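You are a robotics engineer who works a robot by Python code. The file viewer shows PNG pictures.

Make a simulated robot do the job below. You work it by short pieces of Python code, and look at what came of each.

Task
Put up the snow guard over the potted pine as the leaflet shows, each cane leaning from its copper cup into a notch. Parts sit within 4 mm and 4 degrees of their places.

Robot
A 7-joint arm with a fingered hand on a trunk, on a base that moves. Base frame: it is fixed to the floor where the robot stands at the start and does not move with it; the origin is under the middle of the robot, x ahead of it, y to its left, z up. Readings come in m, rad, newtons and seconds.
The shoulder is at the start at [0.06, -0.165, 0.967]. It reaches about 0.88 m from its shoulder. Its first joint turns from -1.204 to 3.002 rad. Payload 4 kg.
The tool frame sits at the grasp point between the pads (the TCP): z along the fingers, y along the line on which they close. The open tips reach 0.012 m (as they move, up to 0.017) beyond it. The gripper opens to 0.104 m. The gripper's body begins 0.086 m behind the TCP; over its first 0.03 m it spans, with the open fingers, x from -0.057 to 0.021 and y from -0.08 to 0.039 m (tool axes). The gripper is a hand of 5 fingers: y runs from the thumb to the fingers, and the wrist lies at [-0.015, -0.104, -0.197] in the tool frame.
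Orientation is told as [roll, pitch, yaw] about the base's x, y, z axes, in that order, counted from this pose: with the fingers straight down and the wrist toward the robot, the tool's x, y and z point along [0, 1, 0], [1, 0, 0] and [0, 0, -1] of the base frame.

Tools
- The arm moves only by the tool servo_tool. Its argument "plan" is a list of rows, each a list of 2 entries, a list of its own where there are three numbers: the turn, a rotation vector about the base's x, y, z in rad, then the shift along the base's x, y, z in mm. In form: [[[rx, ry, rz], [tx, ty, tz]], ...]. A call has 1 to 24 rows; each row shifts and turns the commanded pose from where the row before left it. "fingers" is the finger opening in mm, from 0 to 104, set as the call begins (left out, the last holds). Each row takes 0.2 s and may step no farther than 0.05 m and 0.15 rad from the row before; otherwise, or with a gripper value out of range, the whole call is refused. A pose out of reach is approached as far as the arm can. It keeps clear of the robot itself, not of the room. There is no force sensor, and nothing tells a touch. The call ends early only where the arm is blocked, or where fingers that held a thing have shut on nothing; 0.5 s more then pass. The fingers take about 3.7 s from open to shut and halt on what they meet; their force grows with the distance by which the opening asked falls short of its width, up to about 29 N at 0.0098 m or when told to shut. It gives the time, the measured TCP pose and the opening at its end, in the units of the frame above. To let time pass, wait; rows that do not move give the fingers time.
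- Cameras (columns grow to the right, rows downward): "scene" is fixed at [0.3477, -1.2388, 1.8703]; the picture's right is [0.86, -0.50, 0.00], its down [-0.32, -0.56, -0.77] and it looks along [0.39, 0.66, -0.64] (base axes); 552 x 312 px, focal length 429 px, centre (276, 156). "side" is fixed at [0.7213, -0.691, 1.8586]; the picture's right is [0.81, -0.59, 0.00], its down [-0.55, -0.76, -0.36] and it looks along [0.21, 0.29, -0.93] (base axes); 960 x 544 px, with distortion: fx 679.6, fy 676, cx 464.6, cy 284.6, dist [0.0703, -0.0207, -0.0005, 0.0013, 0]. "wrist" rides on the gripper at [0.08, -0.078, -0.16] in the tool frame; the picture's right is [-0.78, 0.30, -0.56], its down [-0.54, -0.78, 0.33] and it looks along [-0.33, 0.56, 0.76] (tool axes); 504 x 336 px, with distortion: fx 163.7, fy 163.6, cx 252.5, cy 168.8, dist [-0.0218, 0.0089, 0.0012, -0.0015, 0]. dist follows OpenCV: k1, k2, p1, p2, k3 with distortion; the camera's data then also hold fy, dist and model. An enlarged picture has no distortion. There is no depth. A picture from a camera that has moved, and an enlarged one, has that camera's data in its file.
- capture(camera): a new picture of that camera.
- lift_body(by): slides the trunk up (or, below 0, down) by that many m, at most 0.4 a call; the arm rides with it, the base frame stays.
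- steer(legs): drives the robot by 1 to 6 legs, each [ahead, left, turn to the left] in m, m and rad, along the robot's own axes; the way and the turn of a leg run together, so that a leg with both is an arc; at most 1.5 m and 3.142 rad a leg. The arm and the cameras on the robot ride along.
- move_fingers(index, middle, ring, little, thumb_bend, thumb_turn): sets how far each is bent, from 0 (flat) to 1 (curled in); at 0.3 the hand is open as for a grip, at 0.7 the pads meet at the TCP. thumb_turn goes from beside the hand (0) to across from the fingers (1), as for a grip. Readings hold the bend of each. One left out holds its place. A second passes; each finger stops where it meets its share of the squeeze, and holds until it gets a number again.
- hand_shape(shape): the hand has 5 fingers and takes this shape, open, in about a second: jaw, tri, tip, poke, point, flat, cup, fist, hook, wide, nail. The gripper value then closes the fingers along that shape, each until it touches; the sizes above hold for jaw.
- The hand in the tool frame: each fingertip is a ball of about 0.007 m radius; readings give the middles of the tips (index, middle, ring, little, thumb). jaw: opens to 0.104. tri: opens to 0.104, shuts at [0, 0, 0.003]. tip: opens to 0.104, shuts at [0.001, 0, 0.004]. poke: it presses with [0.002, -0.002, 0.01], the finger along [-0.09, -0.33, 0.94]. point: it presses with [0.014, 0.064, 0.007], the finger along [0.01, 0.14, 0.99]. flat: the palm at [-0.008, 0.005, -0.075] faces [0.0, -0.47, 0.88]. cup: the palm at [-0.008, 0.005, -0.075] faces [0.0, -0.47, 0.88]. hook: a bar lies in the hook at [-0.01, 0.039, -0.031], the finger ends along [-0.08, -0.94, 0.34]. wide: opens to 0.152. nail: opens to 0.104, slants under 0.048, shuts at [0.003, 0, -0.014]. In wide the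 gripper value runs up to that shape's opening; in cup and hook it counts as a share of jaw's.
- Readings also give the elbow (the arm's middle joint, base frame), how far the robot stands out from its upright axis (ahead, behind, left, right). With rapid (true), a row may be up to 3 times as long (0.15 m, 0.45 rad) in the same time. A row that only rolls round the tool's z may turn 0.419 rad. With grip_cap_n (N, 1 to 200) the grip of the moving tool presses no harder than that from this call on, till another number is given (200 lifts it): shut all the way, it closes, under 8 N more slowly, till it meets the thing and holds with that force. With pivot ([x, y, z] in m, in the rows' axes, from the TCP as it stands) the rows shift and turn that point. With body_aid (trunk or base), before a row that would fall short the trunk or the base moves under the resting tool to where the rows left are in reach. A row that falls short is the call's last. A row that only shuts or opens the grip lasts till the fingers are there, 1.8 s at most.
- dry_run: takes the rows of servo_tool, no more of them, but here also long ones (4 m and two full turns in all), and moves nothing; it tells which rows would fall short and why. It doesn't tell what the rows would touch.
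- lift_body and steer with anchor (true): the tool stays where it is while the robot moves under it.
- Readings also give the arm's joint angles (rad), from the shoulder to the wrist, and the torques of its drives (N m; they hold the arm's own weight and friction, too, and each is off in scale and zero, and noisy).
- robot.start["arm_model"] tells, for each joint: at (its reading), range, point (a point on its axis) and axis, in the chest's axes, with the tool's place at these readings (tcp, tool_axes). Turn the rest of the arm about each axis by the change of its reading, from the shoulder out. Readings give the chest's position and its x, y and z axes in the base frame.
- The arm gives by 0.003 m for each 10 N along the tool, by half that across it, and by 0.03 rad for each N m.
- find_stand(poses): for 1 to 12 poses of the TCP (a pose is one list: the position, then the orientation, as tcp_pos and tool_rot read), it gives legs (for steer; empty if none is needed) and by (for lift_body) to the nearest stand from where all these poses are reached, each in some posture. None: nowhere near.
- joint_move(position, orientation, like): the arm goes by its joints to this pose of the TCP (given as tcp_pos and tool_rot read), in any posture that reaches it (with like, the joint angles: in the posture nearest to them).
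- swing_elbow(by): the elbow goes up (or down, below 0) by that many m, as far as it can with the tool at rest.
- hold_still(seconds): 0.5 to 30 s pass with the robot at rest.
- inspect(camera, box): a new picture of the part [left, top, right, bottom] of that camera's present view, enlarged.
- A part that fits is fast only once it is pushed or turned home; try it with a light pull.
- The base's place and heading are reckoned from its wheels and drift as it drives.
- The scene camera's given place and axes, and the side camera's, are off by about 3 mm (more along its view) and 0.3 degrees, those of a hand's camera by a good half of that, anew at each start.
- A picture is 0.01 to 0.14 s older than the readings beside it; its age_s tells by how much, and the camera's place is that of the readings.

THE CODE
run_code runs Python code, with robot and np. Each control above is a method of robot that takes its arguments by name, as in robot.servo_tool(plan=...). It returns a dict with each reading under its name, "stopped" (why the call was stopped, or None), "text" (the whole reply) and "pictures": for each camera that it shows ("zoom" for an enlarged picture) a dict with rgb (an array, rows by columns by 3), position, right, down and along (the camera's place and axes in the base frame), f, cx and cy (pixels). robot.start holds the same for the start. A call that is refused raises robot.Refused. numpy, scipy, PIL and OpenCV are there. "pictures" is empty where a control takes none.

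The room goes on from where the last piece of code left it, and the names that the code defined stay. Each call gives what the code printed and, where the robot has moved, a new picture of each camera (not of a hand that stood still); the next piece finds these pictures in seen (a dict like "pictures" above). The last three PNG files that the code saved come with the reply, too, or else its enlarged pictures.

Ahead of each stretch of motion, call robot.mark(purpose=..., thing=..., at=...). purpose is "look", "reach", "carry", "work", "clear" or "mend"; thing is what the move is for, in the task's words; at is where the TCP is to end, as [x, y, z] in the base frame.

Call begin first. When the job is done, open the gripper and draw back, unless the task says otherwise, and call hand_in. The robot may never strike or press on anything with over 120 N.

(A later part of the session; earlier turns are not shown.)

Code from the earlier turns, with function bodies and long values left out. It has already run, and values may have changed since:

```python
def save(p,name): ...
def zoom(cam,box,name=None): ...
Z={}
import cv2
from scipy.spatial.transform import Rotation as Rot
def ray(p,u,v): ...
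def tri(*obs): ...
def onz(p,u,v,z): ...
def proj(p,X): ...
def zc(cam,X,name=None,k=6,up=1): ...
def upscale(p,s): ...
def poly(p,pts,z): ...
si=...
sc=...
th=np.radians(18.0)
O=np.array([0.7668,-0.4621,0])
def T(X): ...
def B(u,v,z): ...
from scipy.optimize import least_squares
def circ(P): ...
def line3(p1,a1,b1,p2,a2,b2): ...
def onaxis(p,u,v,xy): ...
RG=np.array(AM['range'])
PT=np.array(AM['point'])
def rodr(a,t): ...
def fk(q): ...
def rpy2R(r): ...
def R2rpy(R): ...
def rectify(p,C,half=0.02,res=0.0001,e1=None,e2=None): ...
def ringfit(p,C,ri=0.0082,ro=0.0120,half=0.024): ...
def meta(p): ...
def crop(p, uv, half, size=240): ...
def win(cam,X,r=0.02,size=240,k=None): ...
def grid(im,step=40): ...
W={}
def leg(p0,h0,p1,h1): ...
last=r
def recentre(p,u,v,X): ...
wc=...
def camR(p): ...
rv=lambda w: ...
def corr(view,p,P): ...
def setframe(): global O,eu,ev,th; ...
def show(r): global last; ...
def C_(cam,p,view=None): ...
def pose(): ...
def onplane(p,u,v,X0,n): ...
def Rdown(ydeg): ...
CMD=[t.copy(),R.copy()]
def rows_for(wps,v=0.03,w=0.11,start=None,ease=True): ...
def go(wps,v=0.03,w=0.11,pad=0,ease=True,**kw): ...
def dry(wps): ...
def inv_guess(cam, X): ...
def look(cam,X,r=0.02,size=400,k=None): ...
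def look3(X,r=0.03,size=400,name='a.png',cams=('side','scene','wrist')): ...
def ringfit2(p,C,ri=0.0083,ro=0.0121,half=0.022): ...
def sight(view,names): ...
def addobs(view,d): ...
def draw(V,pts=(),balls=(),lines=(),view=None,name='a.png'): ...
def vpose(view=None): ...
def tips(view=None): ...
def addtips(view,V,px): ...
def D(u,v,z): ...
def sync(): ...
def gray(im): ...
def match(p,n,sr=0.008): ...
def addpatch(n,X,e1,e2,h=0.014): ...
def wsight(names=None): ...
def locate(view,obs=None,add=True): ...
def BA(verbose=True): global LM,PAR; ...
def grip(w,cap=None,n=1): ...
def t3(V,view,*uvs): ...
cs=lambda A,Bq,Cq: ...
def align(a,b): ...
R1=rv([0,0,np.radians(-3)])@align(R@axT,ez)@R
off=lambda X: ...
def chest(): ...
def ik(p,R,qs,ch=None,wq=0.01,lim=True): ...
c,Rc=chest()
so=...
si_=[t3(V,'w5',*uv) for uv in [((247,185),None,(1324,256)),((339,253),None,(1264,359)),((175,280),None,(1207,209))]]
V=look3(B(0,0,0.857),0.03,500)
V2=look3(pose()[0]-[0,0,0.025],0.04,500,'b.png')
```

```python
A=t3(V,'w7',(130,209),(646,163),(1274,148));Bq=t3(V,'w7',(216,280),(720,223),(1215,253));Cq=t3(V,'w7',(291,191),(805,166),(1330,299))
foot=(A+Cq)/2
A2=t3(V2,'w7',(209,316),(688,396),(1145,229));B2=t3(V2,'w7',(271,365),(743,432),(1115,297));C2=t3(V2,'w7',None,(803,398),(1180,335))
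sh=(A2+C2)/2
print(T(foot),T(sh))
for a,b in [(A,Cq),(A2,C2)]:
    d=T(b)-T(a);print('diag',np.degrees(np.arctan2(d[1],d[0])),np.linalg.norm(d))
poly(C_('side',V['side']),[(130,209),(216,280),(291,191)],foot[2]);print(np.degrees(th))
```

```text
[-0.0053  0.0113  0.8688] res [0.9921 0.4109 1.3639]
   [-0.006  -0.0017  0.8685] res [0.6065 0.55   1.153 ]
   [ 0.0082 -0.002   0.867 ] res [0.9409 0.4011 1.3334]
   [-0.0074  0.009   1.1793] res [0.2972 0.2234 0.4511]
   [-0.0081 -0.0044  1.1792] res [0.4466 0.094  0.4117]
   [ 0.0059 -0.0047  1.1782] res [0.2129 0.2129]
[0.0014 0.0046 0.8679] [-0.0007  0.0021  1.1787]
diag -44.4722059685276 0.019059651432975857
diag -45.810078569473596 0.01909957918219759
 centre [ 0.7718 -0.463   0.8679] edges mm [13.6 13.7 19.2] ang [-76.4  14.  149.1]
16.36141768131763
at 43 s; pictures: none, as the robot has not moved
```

```python
def rel(d,rot=(0,0,0),**kw):
    # shift (table axes, m) and turn (table axes, deg) about the TCP, from the last aim
    return go([(CMD[0]+D(*d),rv(D(*np.radians(rot)))@CMD[1])],**kw)
sync()
rel((0.0003,-0.002,-0.0155),(-0.35,0,1.5),v=0.006,pad=3)
locate('w8',add=False)
V=look3(B(0,0,0.85),0.025,500)
```

```text
t 44.6 stopped None tcp [0.776, -0.4666, 1.2155] T [ 0.0014 -0.0016  1.2155] rot [0.004, -0.038, 1.823] w 0.0034
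 q [-0.873, 2.409, 1.292, 1.93, 1.48, -1.321, 1.222] elbow [ 0.289  -0.2725  1.3935] tau [14.11, 2.64, 7.21, -3.55, -0.65, 0.23, -0.1]
 tips [[0.0, 0.0086, 0.0038], [-0.0089, -0.0012, -0.0581], [-0.0253, -0.004, -0.0649], [-0.037, -0.0061, -0.0698], [0.0004, -0.0086, 0.0028]] bend [0.68, 1.0, 1.0, 1.0, 0.69, 1.0]
 extra {"joints allow a turn about the tool's z of": [0.524, -2.094]}
 err mm [ 1.0488 -0.4655 -2.3   ] deg [ 0.3758  0.1721 -0.2375]
w8 corr mm/mrad [-0.2944  0.2341 -0.279   0.3305 -0.3691  1.8416] {'L00': 0.03, 'L01': 0.09, 'L02': 0.14, 'L03': 0.05, 'L04': 0.01, 'L05': 0.07, 'L06': 0.13, 'L07': 0.11, 'L08': 0.1, 'L09': 0.04, 'L12': 0.09, 'L13': 0.03, 'L14': 0.05, 'BL': 0.05, 'BR': 5.73, 'FR': 0.17, 'FL': 0.13}
at 45 s; pictures: scene, wrist, side, a.png
```

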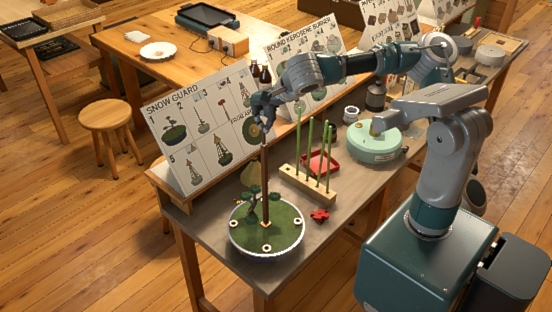

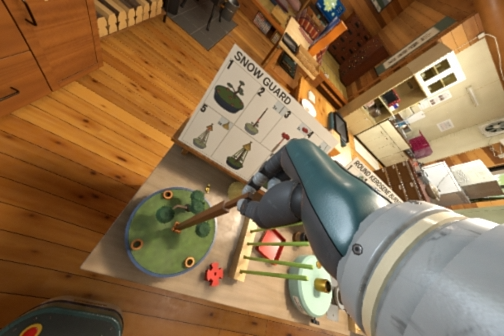

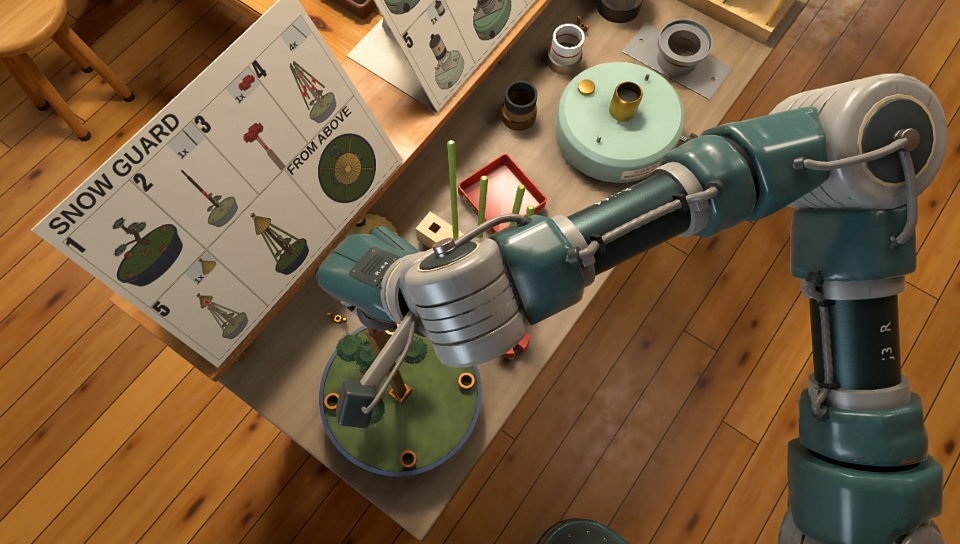

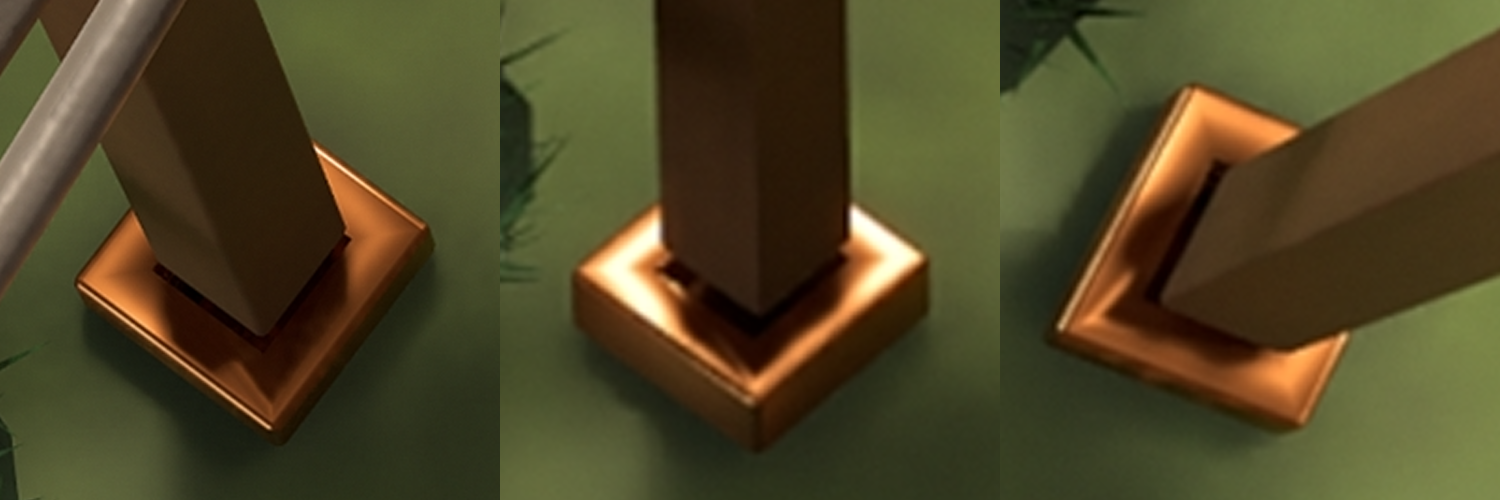

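```python
sync()
rel((-0.001,0.0008,-0.030),v=0.006)
V=look3(B(0,0,0.85),0.025,400)
V2=look3(pose()[0]-[0,0,0.025],0.04,500,'b.png')
```

```text
t 46.4 stopped None tcp [0.7742, -0.4653, 1.1855] T [0.     0.0002 1.1855] rot [0.004, -0.038, 1.823] w 0.0034
 q [-0.906, 2.405, 1.25, 1.974, 1.421, -1.278, 1.276] elbow [ 0.2906 -0.2674  1.3878] tau [13.93, 3.43, 7.07, -3.28, -0.72, 0.28, -0.08]
 tips [[0.0, 0.0086, 0.0038], [-0.0089, -0.0012, -0.0581], [-0.0253, -0.004, -0.0649], [-0.037, -0.0061, -0.0698], [0.0004, -0.0086, 0.0028]] bend [0.68, 1.0, 1.0, 1.0, 0.69, 1.0]
 extra {"joints allow a turn about the tool's z of": [0.524, -2.094]}
 err mm [-0.6151  0.8141  0.    ] deg [0. 0. 0.]
at 46 s; pictures: scene, wrist, side, a.png, b.png
```

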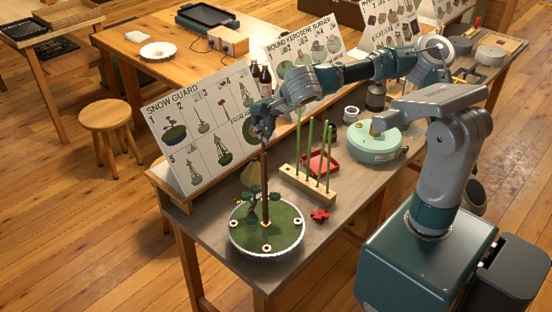

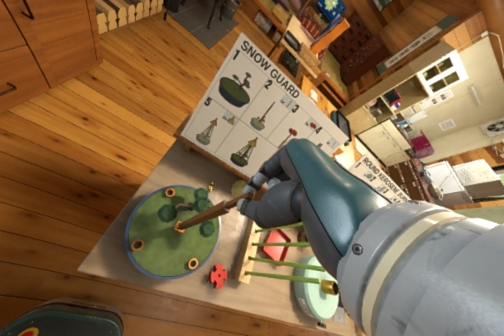

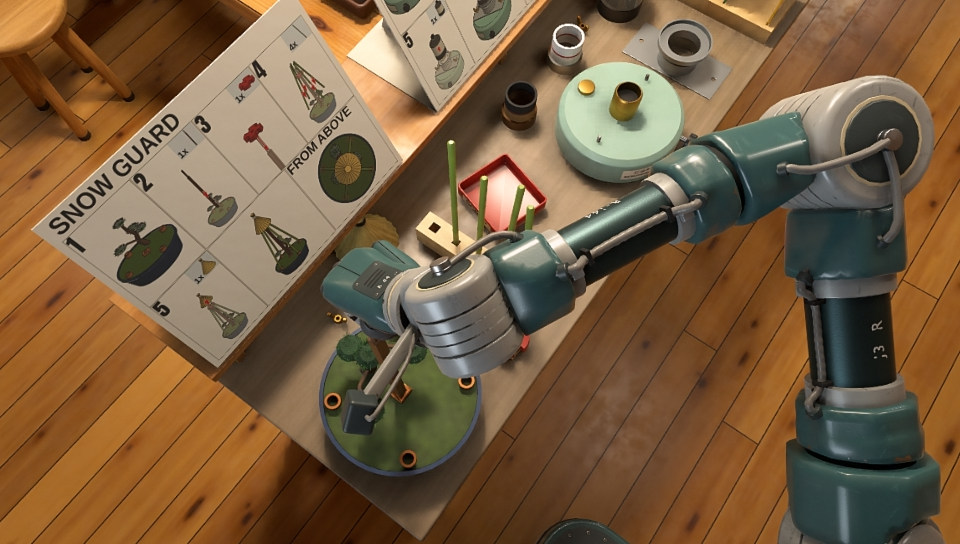

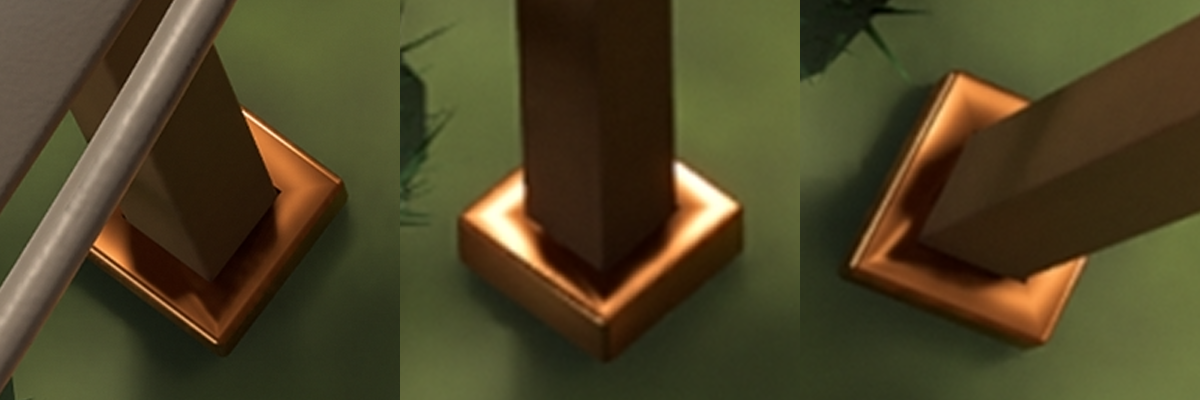

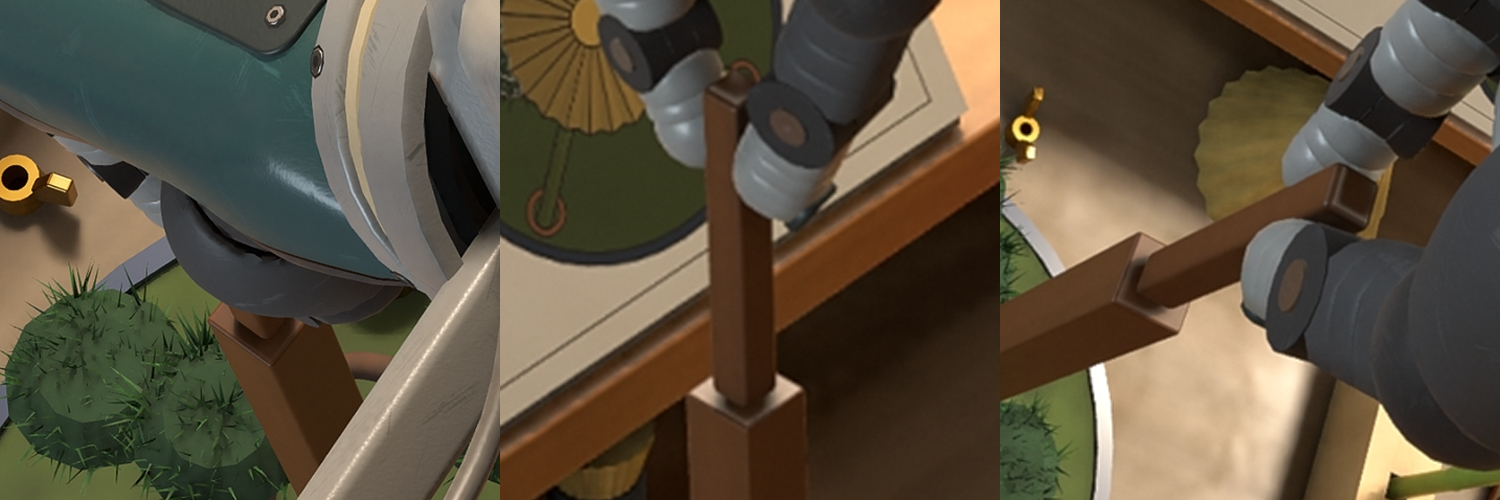

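```python
robot.mark(purpose='work',thing='pole',at=B(0,0,1.165).tolist())
sync()
rel((0.0005,0,-0.020),v=0.005)
locate('w9',add=False)
V2=look3(pose()[0]-[0,0,0.025],0.04,500,'b.png')
```

```text
t 48.3 stopped None tcp [0.7751, -0.4654, 1.1682] T [ 0.0009 -0.0002  1.1682] rot [0.008, -0.039, 1.827] w 0.0034
 q [-0.927, 2.398, 1.223, 2.0, 1.377, -1.25, 1.307] elbow [ 0.2904 -0.2653  1.3785] tau [12.81, 2.48, 5.33, -2.19, -0.24, -0.07, -0.11]
 tips [[0.0, 0.0086, 0.0038], [-0.0089, -0.0012, -0.0581], [-0.0253, -0.004, -0.0649], [-0.037, -0.0061, -0.0698], [0.0015, -0.0086, 0.0034]] bend [0.68, 1.0, 1.0, 1.0, 0.69, 1.0]
 extra {"joints allow a turn about the tool's z of": [0.524, -2.094]}
 err mm [ 0.4202 -0.2408  2.7   ] deg [-0.0021  0.2361  0.238 ]
w9 corr mm/mrad [-1.5727  0.7132 -0.7271  0.8226  1.5436  2.1358] {'L00': 0.06, 'L01': 0.03, 'L02': 0.02, 'L03': 0.05, 'L04': 0.06, 'L05': 0.03, 'L06': 0.1, 'L07': 0.05, 'L08': 0.09, 'L09': 0.06, 'L12': 0.09, 'L13': 0.07, 'L14': 0.01, 'BL': 0.08, 'BR': 3.42, 'FR': 0.14, 'FL': 0.14}
at 48 s; pictures: scene, wrist, side, b.png
```

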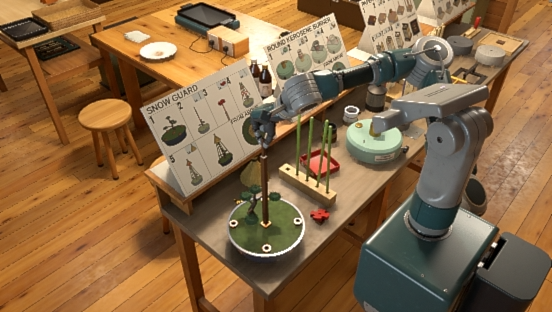

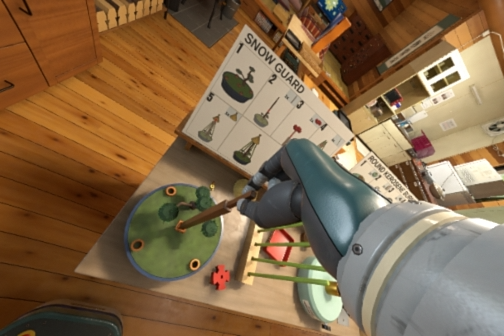

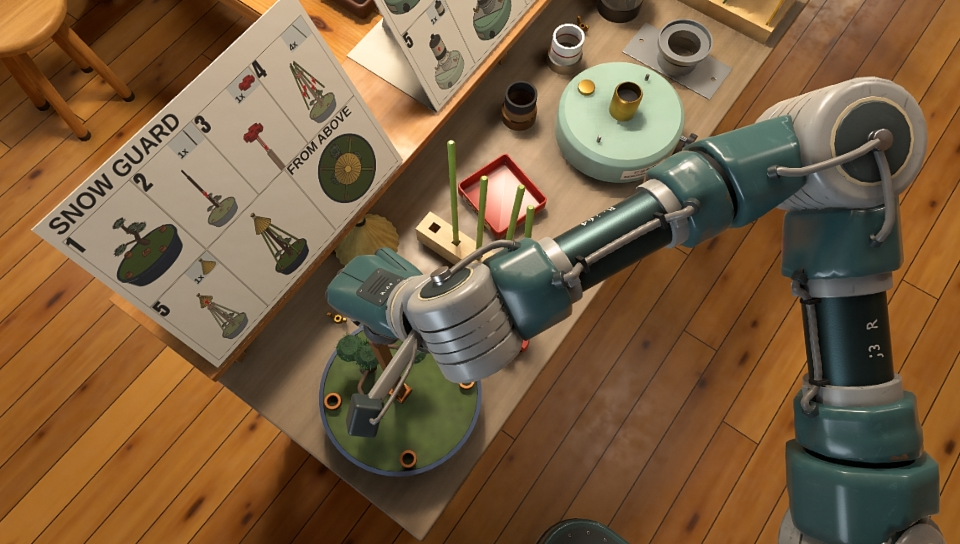

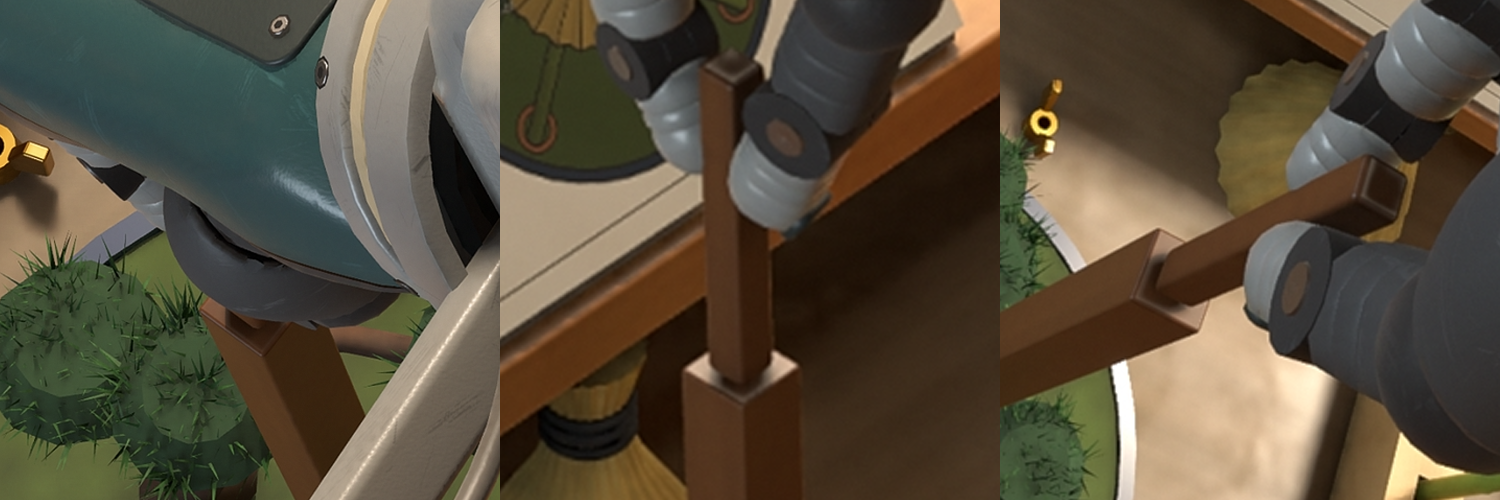

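```python
top=t3(V2,'w9',None,(731,63),(1386,188));print('foot z',top[2]-0.3744)
p=Z['si_sock'];q=C_('side',p);im=(255*(p['rgb']/255.)**0.4).astype(np.uint8)
X0=onz(q,485,188,0.8445)
for z in np.arange(0.79,0.845,0.01):
    u,v=proj(q,[X0[0],X0[1],z])[0];cv2.circle(im,(int(u),int(v)),1,(0,255,255),-1);print(z,u,v)
save(cv2.resize(im[170:390,390:610],None,fx=4,fy=4,interpolation=cv2.INTER_CUBIC),'a.png')
```

```text
[-0.0015  0.0005  1.1821] res [0.1404 0.1404]
foot z 0.8076632743388896
0.79 529.4593715620316 293.68782896023777
0.8 521.6197766329058 275.0517183073696
0.81 513.6415807611339 256.0861285771896
0.8200000000000001 505.5210755503207 236.78224425229064
0.8300000000000001 497.25441911812504 217.13093249544386
0.8400000000000001 488.837630035586 197.12272874230234
at 48 s; pictures: a.png
```

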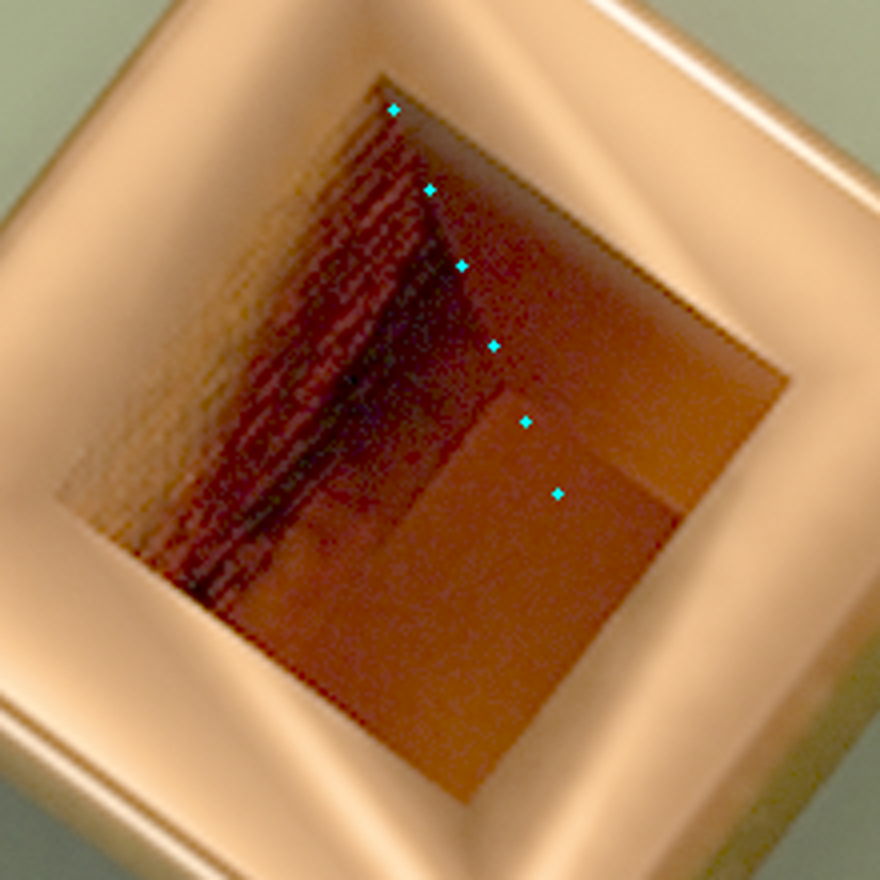

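```python
pa=look('scene',top-[0,0,0.062],0.015,500)
rel((0,0,-0.005),v=0.002,fingers=0,grip_cap_n=22)
pb=look('scene',top-[0,0,0.062],0.015,500)
save(np.hstack([grid(pa['rgb'],50),grid(pb['rgb'],50),look('wrist',pose()[0]-[0,0,0.01],0.04,500)['rgb']]),'a.png')
```

```text
t 49.7 stopped None tcp [0.7739, -0.4667, 1.1663] T [-0.0007 -0.0011  1.1663] rot [0.01, -0.043, 1.824] w 0.0039
 q [-0.929, 2.402, 1.22, 2.002, 1.37, -1.246, 1.319] elbow [ 0.2926 -0.2665  1.3785] tau [9.34, 3.67, 3.19, -1.36, 0.35, -0.29, -0.18]
 tips [[0.0005, 0.008, 0.0035], [-0.0089, -0.0012, -0.0581], [-0.0253, -0.004, -0.0649], [-0.037, -0.0061, -0.0698], [-0.0008, -0.008, 0.0029]] bend [0.69, 1.0, 1.0, 1.0, 0.69, 1.0]
 extra {"joints allow a turn about the tool's z of": [0.524, -2.094]}
 err mm [-0.7798 -1.5408  5.8   ] deg [0.1915 0.4042 0.0712]
at 50 s; pictures: scene, wrist, side, a.png
```

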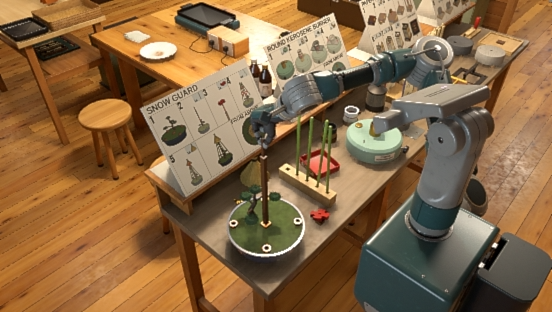

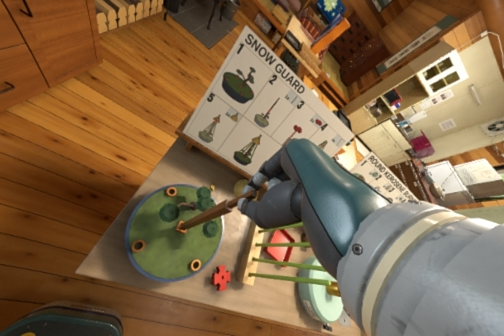

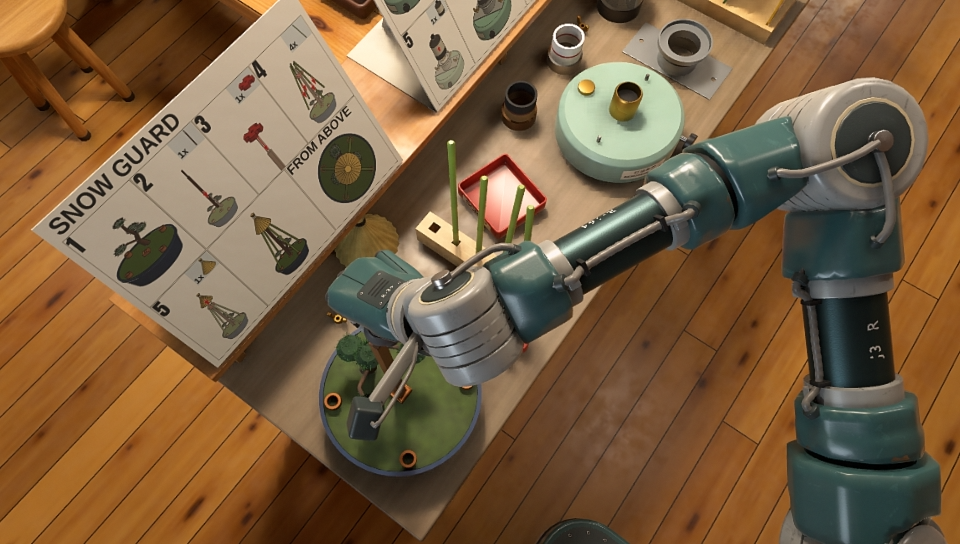

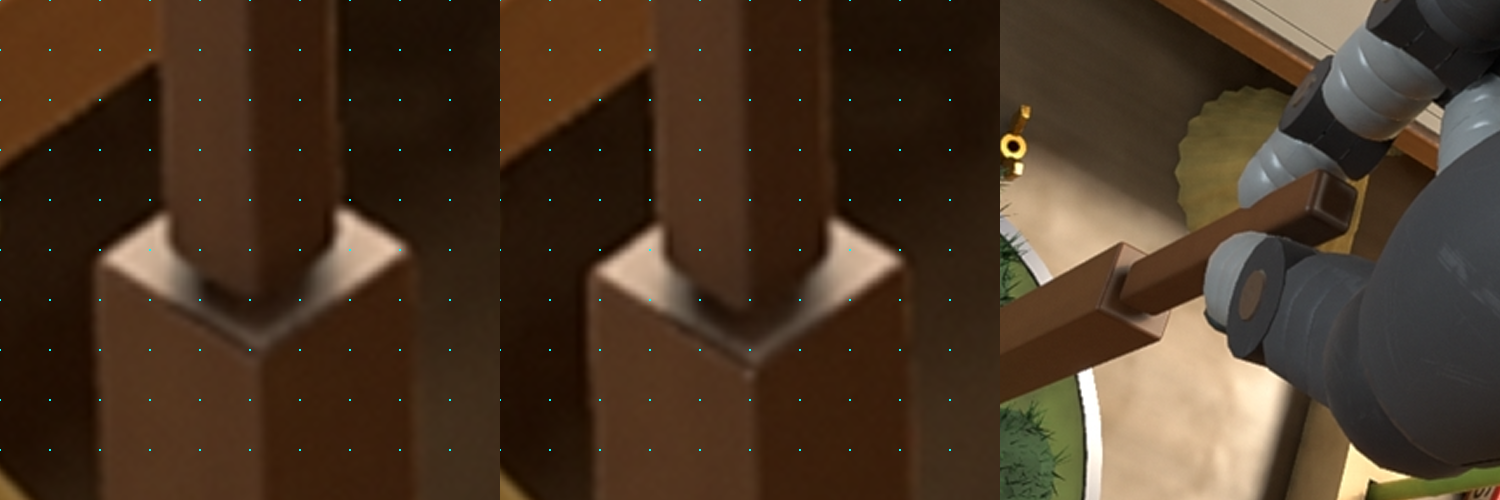

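```python
robot.mark(purpose='clear',thing='pole',at=B(0.02,-0.025,1.222).tolist())
rows=[[[0,0,0],[0,0,4]],[[0,0,0],[0,0,1.5]],[[0,0,0],[0,0,0.5]],[[0,0,0],[0,0,1]]]
CMD[0]=CMD[0]+[0,0,0.007]
wps=[(B(0,0,1.203),CMD[1]),(B(0.02,-0.025,1.222),CMD[1])]
rows+=rows_for(wps,v=0.018)[0]
show(robot.servo_tool(plan=rows,fingers=40));CMD[0]=wps[-1][0]
locate('w10',add=False)
V=look3(B(0,0,1.155),0.04,500)
```

```text
t 52.9 stopped None tcp [0.7993, -0.4864, 1.2234] T [ 0.0182 -0.0271  1.2234] rot [0.006, -0.035, 1.824] w 0.0403
 q [-0.827, 2.334, 1.297, 2.012, 1.504, -1.351, 1.22] elbow [ 0.3076 -0.2941  1.3897] tau [13.51, 4.06, 6.61, -4.03, -0.56, 0.15, -0.14]
 tips [[0.0003, 0.027, 0.0039], [-0.0075, -0.0033, -0.048], [-0.0246, -0.0069, -0.0543], [-0.0362, -0.0077, -0.0626], [0.0002, -0.0276, 0.003]] bend [0.54, 0.93, 0.95, 0.96, 0.54, 1.0]
 extra {"joints allow a turn about the tool's z of": [0.698, -2.443]}
w10 corr mm/mrad [ 0.4246  1.5205 -1.0825  1.9411  0.2608  1.9254] {'L00': 0.02, 'L01': 0.02, 'L02': 0.09, 'L03': 0.04, 'L04': 0.03, 'L05': 0.01, 'L06': 0.08, 'L07': 0.11, 'L08': 0.06, 'L09': 0.06, 'L10': 0.17, 'L12': 0.07, 'L13': 0.19, 'L14': 0.03, 'BL': 0.12, 'BR': 0.1, 'FR': 0.03, 'FL': 0.15}
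at 53 s; pictures: scene, wrist, side, a.png
```

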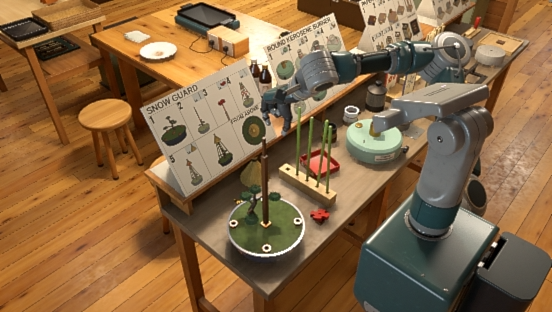

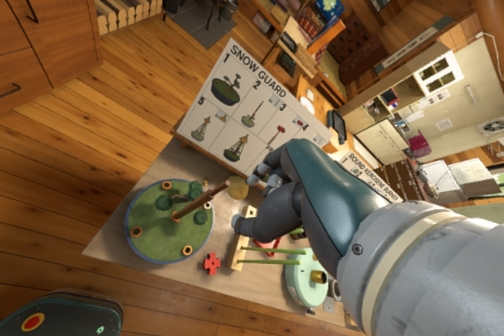

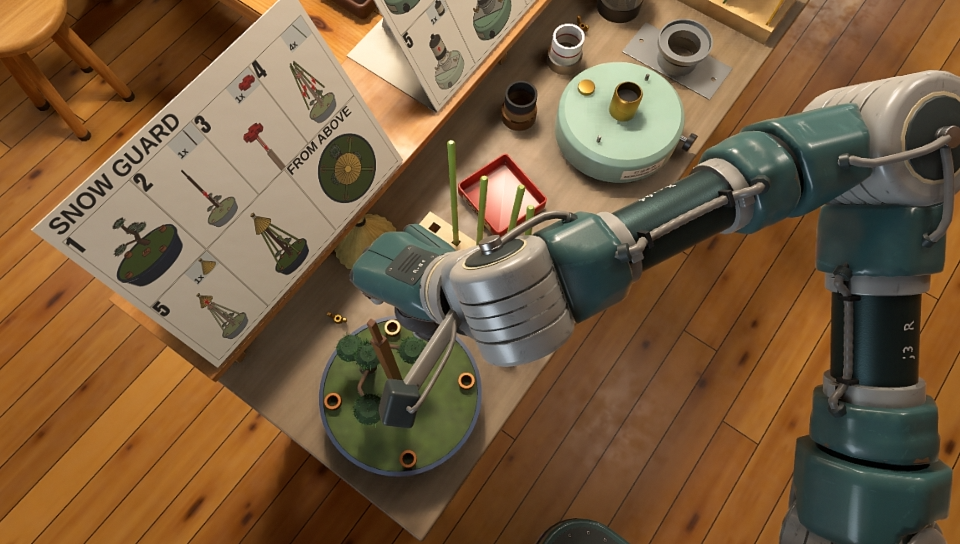

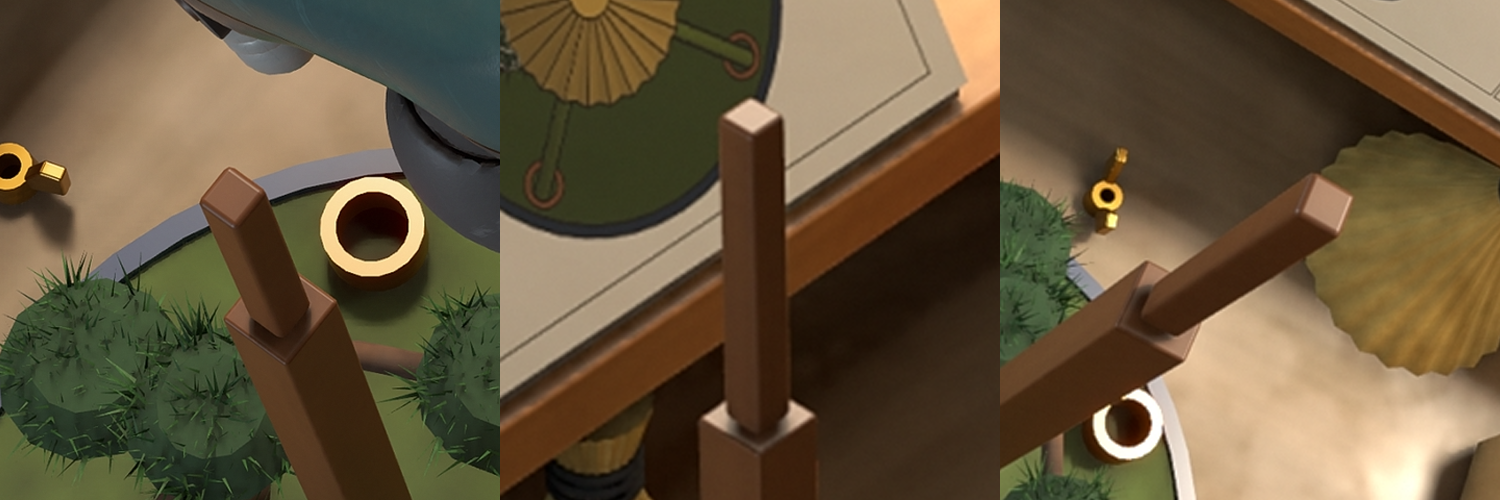

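```python
PTOP=t3(V,'w10',(232,195),(752,116),(1326,204))
A2=t3(V,'w10',(223,318),(699,420),(1148,260));C2=t3(V,'w10',(337,301),(816,415),(1184,365));PSH=(A2+C2)/2;print(T(PSH));d=T(C2)-T(A2);print(np.degrees(np.arctan2(d[1],d[0])))
a,b=C_('side',Z['si_crown']),C_('scene',Z['sc_crown']);w=C_('wrist',W['w1b','cr'],'w1')
CP=np.array([tri((a,*x),(b,*y))[0] for x,y in zip(si,sc)]);pp=proj(w,CP)
CP=np.array([tri((a,*x),(b,*y),(w,*wc[np.linalg.norm(wc-q,axis=1).argmin()]))[0] for x,y,q in zip(si,sc,pp)])
cc=CP.mean(0);nn=np.linalg.svd(CP-cc)[2][2];nn*=np.sign(nn[2])
e1=(CP[8]+CP[15]-CP[11]-CP[12]);e1-=nn*(e1@nn);e1/=np.linalg.norm(e1);e2=np.cross(nn,e1)
Rcr=np.array([e1,e2,nn]).T;print(T(cc),T(O+nn),T(O+e1));print(((CP-cc)@Rcr*1000).round(1))
for uv in [(316,199),(291,268),(503,112),(583,129),(695,280),(676,347),(482,439),(398,420)]:print((Rcr.T@(onplane(a,*uv,cc,nn)-cc)*1000).round(1))
for x,y in [((641,429),(672,449)),((543,476),(575,472)),((354,435),(392,440)),((519,513),(551,556)),((523,497),(555,513))]:
    X,r=tri((a,*x),(b,*y));print(T(X),(X-cc)@nn)
print('block',[T(onz(b,*uv,0.782)) for uv in [(441,488),(551,556),(640,480)]])
```

```text
[ 0.0009 -0.      1.1818] res [0.0653 0.1979 0.2615]
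   [-0.0059  0.0069  1.1193] res [0.2133 0.0963 0.2921]
   [ 0.0076 -0.0069  1.1197] res [0.1018 0.1496 0.2441]
[0.0008 0.     1.1195]
-45.797500246968745
[ 0.178  -0.0777  0.8025] [0.2357 0.2477 0.9397] [-0.3539  0.9224 -0.1544]
[[ 17.9  -9.5  -0.1]
 [  9.2 -17.5   0.1]
 [ -9.4 -17.6   0.1]
 [-17.8  -9.5  -0.1]
 [-17.8   9.4   0.1]
 [ -9.3  17.6  -0.1]
 [  9.4  17.7  -0. ]
 [ 17.9   9.4  -0.1]
 [ 28.2 -15.4   0. ]
 [ 15.4 -28.2   0. ]
 [-15.5 -28.3  -0.4]
 [-28.3 -15.4   0.1]
 [-28.2  15.4  -0.2]
 [-15.6  28.3   0.1]
 [ 15.6  28.3  -0. ]
 [ 28.3  15.5  -0.1]
 [  4.3  -4.2   0.1]
 [ -4.2  -4.3   0.1]
 [ -4.3   4.2   0.2]
 [  4.1   4.2   0.1]]
[31.5 -6.9  0. ]
[31.6  7.4 -0. ]
[  6.7 -31.7  -0. ]
[ -6.8 -31.6  -0. ]
[-31.6  -6.7  -0. ]
[-31.8   6.8  -0. ]
[-6.7 31.8  0. ]
[ 7.1 31.7  0. ]
[ 0.1711 -0.1114  0.8007] -0.01162561106899683
[ 0.1551 -0.1034  0.8025] -0.011738942448521458
[ 0.144  -0.0747  0.7978] -0.01170138782606016
[ 0.1529 -0.1019  0.7824] -0.030712405350116583
[ 0.1527 -0.1019  0.7933] -0.020572559556647607
block [array([ 0.1527, -0.0793,  0.782 ]), array([ 0.1533, -0.1017,  0.782 ]), array([ 0.1762, -0.1026,  0.782 ])]
at 53 s; pictures: none, as the robot has not moved
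```

```python
def handpts(w=0.08,shape='tri'):
    h=w/2+0.007
    seg=[((0.013,0.026,-0.075),(0.008,0.026+h*0.38,-0.033),.011),((0.008,0.026+h*0.38,-0.033),(0.006 if shape=='tri' else 0,h,0.004),.008),
     ((-0.009,0.03,-0.073),(-0.01,0.03+(h*0.38 if shape=='tri' else 0),-0.03),.011),
     ((-0.01,0.03+h*0.38,-0.03),(-0.011,h,0.004),.008) if shape=='tri' else ((-0.009,0.031,-0.031),(-0.009,0.004,-0.031),.009),
     ((-0.03,0.026,-0.075),(-0.028,0.028,-0.032),.011),((-0.028,0.028,-0.032),(-0.026,0.003,-0.034),.009),
     ((-0.047,0.018,-0.08),(-0.044,0.022,-0.038),.011),((-0.044,0.022,-0.038),(-0.04,0,-0.037),.009),
     ((-0.047,0.018,-0.08),(-0.047,-0.04,-0.112),.011),((-0.02,0.024,-0.08),(-0.02,-0.045,-0.118),.015),((0.008,0.02,-0.08),(0.003,-0.045,-0.118),.014),
     ((0.005,-0.04,-0.095),(0.002,-0.02-h*0.5,-0.048),.015),((0.002,-0.02-h*0.5,-0.048),(0,-0.012-h*0.75,-0.02),.011),((0,-0.012-h*0.75,-0.02),(0,-h,0.003),.0085),
     ((-0.015,-0.07,-0.152),(-0.015,-0.08,-0.165),.042),((-0.015,-0.104,-0.197),(-0.015,-0.104,-0.197),.058),((0.083,-0.082,-0.167),(0.083,-0.082,-0.167),.024)]
    P=[];r=[]
    for a,b,k in seg:
        for s in np.linspace(0,1,7):P.append(np.array(a)*(1-s)+np.array(b)*s);r.append(k)
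    return np.array(P),np.array(r)
def segd(P,a,b):
    s=np.clip((P-a)@(b-a)/((b-a)@(b-a)),0,1);return np.linalg.norm(P-a-s[:,None]*(b-a),axis=1)
def boxd(P,lo,hi):
    Q=T(P);return np.linalg.norm(np.maximum(0,np.maximum(np.array(lo)-Q,Q-np.array(hi))),axis=1)
CB={'c1':B(0.2538,0.0835,0.826),'c2':B(0.253,0.037,0.826),'c3':B(0.254,-0.007,0.826),'c4':B(0.2538,-0.0513,0.826)}
def clear(t,R,w=0.08,shape='tri',canes=('c1','c2','c3','c4')):
    P,r=handpts(w,shape);P=t+P@R.T;o={}
    for n in canes:o[n]=(segd(P,CB[n],LM[n])-r-0.005)
    o['rack']=boxd(P,(0.235,-0.077,0.78),(0.272,0.156,0.827))-r
    o['pole']=segd(P,B(0,0,0.85),PTOP)-r-0.009
    Q=T(P);o['pot']=np.hypot(np.maximum(0,np.hypot(Q[:,0],Q[:,1])-0.12),np.maximum(0,Q[:,2]-0.853))-r
    o['table']=Q[:,2]-0.782-r
    o['shelf']=boxd(P,(-0.15,0.2,0.898),(2,0.37,0.915))-r
    return {k:(round(float(v.min()*1000)),int(v.argmin()//7)) for k,v in o.items()}
cm=cc-nn*0.0059
def crown_grip(alpha):
    Rg=np.array([np.cross(e1,-nn),e1,-nn]).T@rv([0,np.radians(alpha),0]);return cm-Rg@[-0.0015,0,0.0035],Rg
for al in [0,-10,-14,-16,-18]:
    t,Rg=crown_grip(al);print(al,T(O+Rg[:,2]),T(t),clear(t,Rg))
qnow=np.array(last['joint angles'])
def other(q):return np.array([q[0]+np.pi,np.pi-q[1],q[2]-np.pi*np.sign(q[2]),*q[3:]])
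print(other(qnow))
tg,Rg=crown_grip(-16)
for qs in [qnow,other(qnow),[0.5,1.0,-0.5,1.5,1,-1,0.5],[0.8,0.5,-0.8,1.3,0.5,-0.5,0]]:print(*ik(tg,Rg,qs))
```

```text
0 [-0.2357 -0.2477 -0.9397] [ 0.1761 -0.0788  0.8007] {'c1': (100, 6), 'c2': (52, 6), 'c3': (16, 6), 'c4': (-8, 8), 'rack': (3, 6), 'pole': (146, 0), 'pot': (30, 1), 'table': (-4, 3), 'shelf': (218, 9)}
-10 [-0.075  -0.1925 -0.9784] [ 0.1755 -0.079   0.8005] {'c1': (106, 6), 'c2': (59, 6), 'c3': (27, 6), 'c4': (7, 8), 'rack': (11, 7), 'pole': (140, 0), 'pot': (28, 0), 'table': (-2, 3), 'shelf': (221, 9)}
-14 [-0.0098 -0.1687 -0.9856] [ 0.1753 -0.0791  0.8005] {'c1': (109, 6), 'c2': (62, 6), 'c3': (33, 6), 'c4': (13, 8), 'rack': (14, 7), 'pole': (138, 0), 'pot': (26, 0), 'table': (-1, 3), 'shelf': (223, 9)}
-16 [ 0.0229 -0.1565 -0.9874] [ 0.1751 -0.0792  0.8004] {'c1': (111, 6), 'c2': (64, 6), 'c3': (35, 6), 'c4': (17, 8), 'rack': (16, 7), 'pole': (137, 0), 'pot': (25, 0), 'table': (-1, 3), 'shelf': (224, 9)}
-18 [ 0.0555 -0.1441 -0.988 ] [ 0.175  -0.0792  0.8004] {'c1': (113, 6), 'c2': (66, 6), 'c3': (38, 6), 'c4': (20, 8), 'rack': (18, 7), 'pole': (136, 0), 'pot': (24, 0), 'table': (-1, 1), 'shelf': (224, 6)}
[ 2.3146  0.8076 -1.8446  2.012   1.504  -1.351   1.22  ]
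[-1.1519  2.5646  0.0066  1.8727 -0.6992 -0.281   2.9119] 4.56497485870164 [ 0.2634 -0.21    1.3256] [ 0.2216 -0.1401  1.0154]
[ 1.5881  1.146  -2.3056  1.8613  0.9439 -0.4483  0.7444] 0.004612193657141044 [ 0.38   -0.3267  1.2174] [ 0.2216 -0.1394  1.0108]
[ 0.2994  1.0927 -0.6742  1.8613  0.9579 -0.9207  0.228 ] 0.0014795372624494007 [ 0.3712 -0.4162  1.0728] [ 0.2216 -0.1394  1.0108]
[ 0.4515  1.159  -0.8866  1.8613  0.9795 -0.8396  0.3002] 0.004769411927995067 [ 0.3806 -0.4037  1.0986] [ 0.2216 -0.1394  1.0108]
at 53 s; pictures: none, as the robot has not moved
```

```python
def crown_grip(alpha,beta=0):
    Rg=np.array([np.cross(e1,-nn),e1,-nn]).T@rv([np.radians(beta),0,0])@rv([0,np.radians(alpha),0]);return cm-Rg@[-0.0015,0,0.0045],Rg
tg,Rg=crown_grip(-13,-3);print(T(O+Rg[:,1]),T(O+Rg[:,2]),T(tg),clear(tg,Rg))
def fkw(q):
    c,Rc=chest();a,b,P,_=fk(q);return c+Rc@a,Rc@b,c+P@Rc.T
def jpath(qa,qb,n=9):
    for s in np.linspace(0,1,n):
        t,R,P=fkw(np.array(qa)*(1-s)+np.array(qb)*s);cl=clear(t,R);k=min(cl,key=lambda k:cl[k][0]);print('  ',T(t),T(O+R[:,2]),'elbow',T(P[3]),k,cl[k])
pre=tg+D(-0.005,-0.07,0.09)
for qs in [[0.3,1.1,-0.6,1.9,1,-0.9,0.2],[0.0,1.1,-0.3,1.9,1,-0.9,0.2]]:
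    q,e,el,wr=ik(pre,Rg,qs);print(q,e,el,wr);jpath(qnow,q)
```

```text
[-0.3411  0.9342 -0.105 ] [-0.0438 -0.1274 -0.9909] [ 0.1754 -0.0791  0.8015] {'c1': (112, 6), 'c2': (64, 6), 'c3': (32, 6), 'c4': (12, 8), 'rack': (13, 7), 'pole': (140, 0), 'pot': (28, 0), 'table': (2, 3), 'shelf': (226, 9)}
[ 0.1927  1.5062 -0.63    2.2224  1.067  -0.7411  0.4931] 0.0046103860868239 [ 0.4128 -0.4588  1.1984] [ 0.2288 -0.2166  1.0967]
   [ 0.0156 -0.0284  1.2248] [-0.0001  0.0397 -0.9992] elbow [ 0.3091 -0.2924  1.3926] pole (29, 1)
   [ 0.0887 -0.0187  1.2018] [ 0.0801  0.0477 -0.9956] elbow [ 0.3341 -0.3291  1.3917] pole (75, 1)
   [ 0.156  -0.0224  1.1727] [ 0.1309  0.0311 -0.9909] elbow [ 0.3566 -0.3646  1.3821] c2 (87, 3)
   [ 0.2107 -0.0366  1.1352] [ 0.1516  0.0001 -0.9884] elbow [ 0.376  -0.397   1.3641] c2 (27, 3)
   [ 0.2469 -0.0575  1.0894] [ 0.1446 -0.0361 -0.9888] elbow [ 0.3918 -0.4244  1.3388] c3 (-10, 3)
   [ 0.261  -0.081   1.0377] [ 0.1155 -0.0702 -0.9908] elbow [ 0.4037 -0.4453  1.3076] c4 (-14, 0)
   [ 0.2517 -0.1044  0.9841] [ 0.0704 -0.0977 -0.9927] elbow [ 0.4111 -0.4584  1.2723] c4 (-4, 2)
   [ 0.2202 -0.1268  0.9338] [ 0.0156 -0.1167 -0.993 ] elbow [ 0.4142 -0.463   1.2352] c4 (25, 2)
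   [ 0.1704 -0.1491  0.8915] [-0.0438 -0.1274 -0.9909] elbow [ 0.4128 -0.4588  1.1984] c4 (56, 6)
[-0.2516  1.2926 -0.0638  2.2224  1.0671 -0.9465  0.3423] 0.006453628921460948 [ 0.4005 -0.4851  1.1318] [ 0.2288 -0.2166  1.0967]
   [ 0.0156 -0.0284  1.2248] [-0.0001  0.0397 -0.9992] elbow [ 0.3091 -0.2924  1.3926] pole (29, 1)
   [ 0.0866 -0.021   1.2006] [ 0.0603  0.0371 -0.9975] elbow [ 0.3396 -0.3256  1.3793] pole (72, 1)
   [ 0.15   -0.0258  1.169 ] [ 0.1006  0.0144 -0.9948] elbow [ 0.3657 -0.3587  1.3591] c2 (90, 3)
   [ 0.2008 -0.0401  1.1296] [ 0.1192 -0.0199 -0.9927] elbow [ 0.3867 -0.3903  1.3323] c2 (32, 3)
   [ 0.2349 -0.0607  1.0833] [ 0.1172 -0.0578 -0.9914] elbow [ 0.402  -0.4191  1.2996] c3 (1, 3)
   [ 0.2495 -0.0841  1.0326] [ 0.097  -0.0921 -0.991 ] elbow [ 0.4113 -0.4438  1.2619] c4 (-10, 2)
   [ 0.2433 -0.1077  0.9808] [ 0.0619 -0.1175 -0.9911] elbow [ 0.4142 -0.4635  1.2204] c4 (-4, 2)
   [ 0.2164 -0.1296  0.9323] [ 0.0145 -0.13   -0.9914] elbow [ 0.4106 -0.4775  1.1765] c4 (29, 4)
   [ 0.1704 -0.1491  0.8915] [-0.0438 -0.1274 -0.9909] elbow [ 0.4005 -0.4851  1.1318] c4 (56, 6)
at 53 s; pictures: none, as the robot has not moved
```

```python
for mid in [B(0.10,-0.17,1.15),B(0.12,-0.20,1.10)]:
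    q1,e,el,wr=ik(mid,Rg,qnow);print('mid',q1,e,el,wr)
    q,e,el,wr=ik(pre,Rg,[0.0,1.1,-0.3,1.9,1,-0.9,0.2]);jpath(q1,q,7)
sync();dry([(B(0.10,-0.17,1.15),Rg)])
```

```text
mid [-0.8298  1.7325  1.3025  2.3805  1.7285 -1.3214  0.6743] 0.0042484490203110415 [ 0.4072 -0.4229  1.2742] [ 0.1584 -0.2375  1.3552]
   [ 0.1  -0.17  1.15] [-0.0438 -0.1274 -0.9909] elbow [ 0.4072 -0.4229  1.2742] pole (129, 0)
   [ 0.131  -0.1518  1.1185] [-0.0505 -0.1148 -0.9921] elbow [ 0.4115 -0.4421  1.2573] c4 (101, 6)
   [ 0.1583 -0.1403  1.0809] [-0.0539 -0.1084 -0.9926] elbow [ 0.4139 -0.4584  1.2366] c4 (65, 6)
   [ 0.1784 -0.1353  1.0377] [-0.0547 -0.1084 -0.9926] elbow [ 0.4141 -0.4713  1.2129] c4 (47, 6)
   [ 0.1883 -0.1356  0.9903] [-0.0533 -0.1136 -0.9921] elbow [ 0.412  -0.4803  1.187 ] c4 (42, 6)
   [ 0.1858 -0.1405  0.9408] [-0.0497 -0.1211 -0.9914] elbow [ 0.4074 -0.485   1.1596] c4 (44, 6)
   [ 0.1704 -0.1491  0.8915] [-0.0438 -0.1274 -0.9909] elbow [ 0.4005 -0.4851  1.1318] c4 (56, 6)
mid [-0.8852  1.5395  1.2426  2.5047  1.6182 -1.2997  0.6102] 0.006065977179606084 [ 0.4144 -0.4706  1.2286] [ 0.1783 -0.2675  1.3052]
   [ 0.12 -0.2   1.1 ] [-0.0438 -0.1274 -0.9909] elbow [ 0.4144 -0.4706  1.2286] c4 (137, 6)
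   [ 0.1374 -0.1817  1.0761] [-0.0637 -0.1191 -0.9908] elbow [ 0.4142 -0.479   1.2157] c4 (109, 6)
   [ 0.1532 -0.1671  1.0468] [-0.0759 -0.1135 -0.9906] elbow [ 0.4132 -0.4853  1.2008] c4 (85, 6)
   [ 0.1658 -0.1565  1.0128] [-0.08   -0.112  -0.9905] elbow [ 0.4114 -0.4893  1.1845] c4 (68, 6)
   [ 0.1734 -0.1501  0.9747] [-0.0762 -0.1145 -0.9905] elbow [ 0.4087 -0.4907  1.1672] c4 (58, 6)
   [ 0.1751 -0.1476  0.9339] [-0.0641 -0.1203 -0.9907] elbow [ 0.405  -0.4893  1.1494] c4 (54, 6)
   [ 0.1704 -0.1491  0.8915] [-0.0438 -0.1274 -0.9909] elbow [ 0.4005 -0.4851  1.1318] c4 (56, 6)
every row is in reach
fingertips at the last pose, as now bent (base frame): [[0.903, -0.579, 1.142], [0.928, -0.591, 1.196], [0.944, -0.583, 1.202], [0.953, -0.577, 1.208], [0.936, -0.622, 1.149]]
at 53 s; pictures: scene, wrist, side
```

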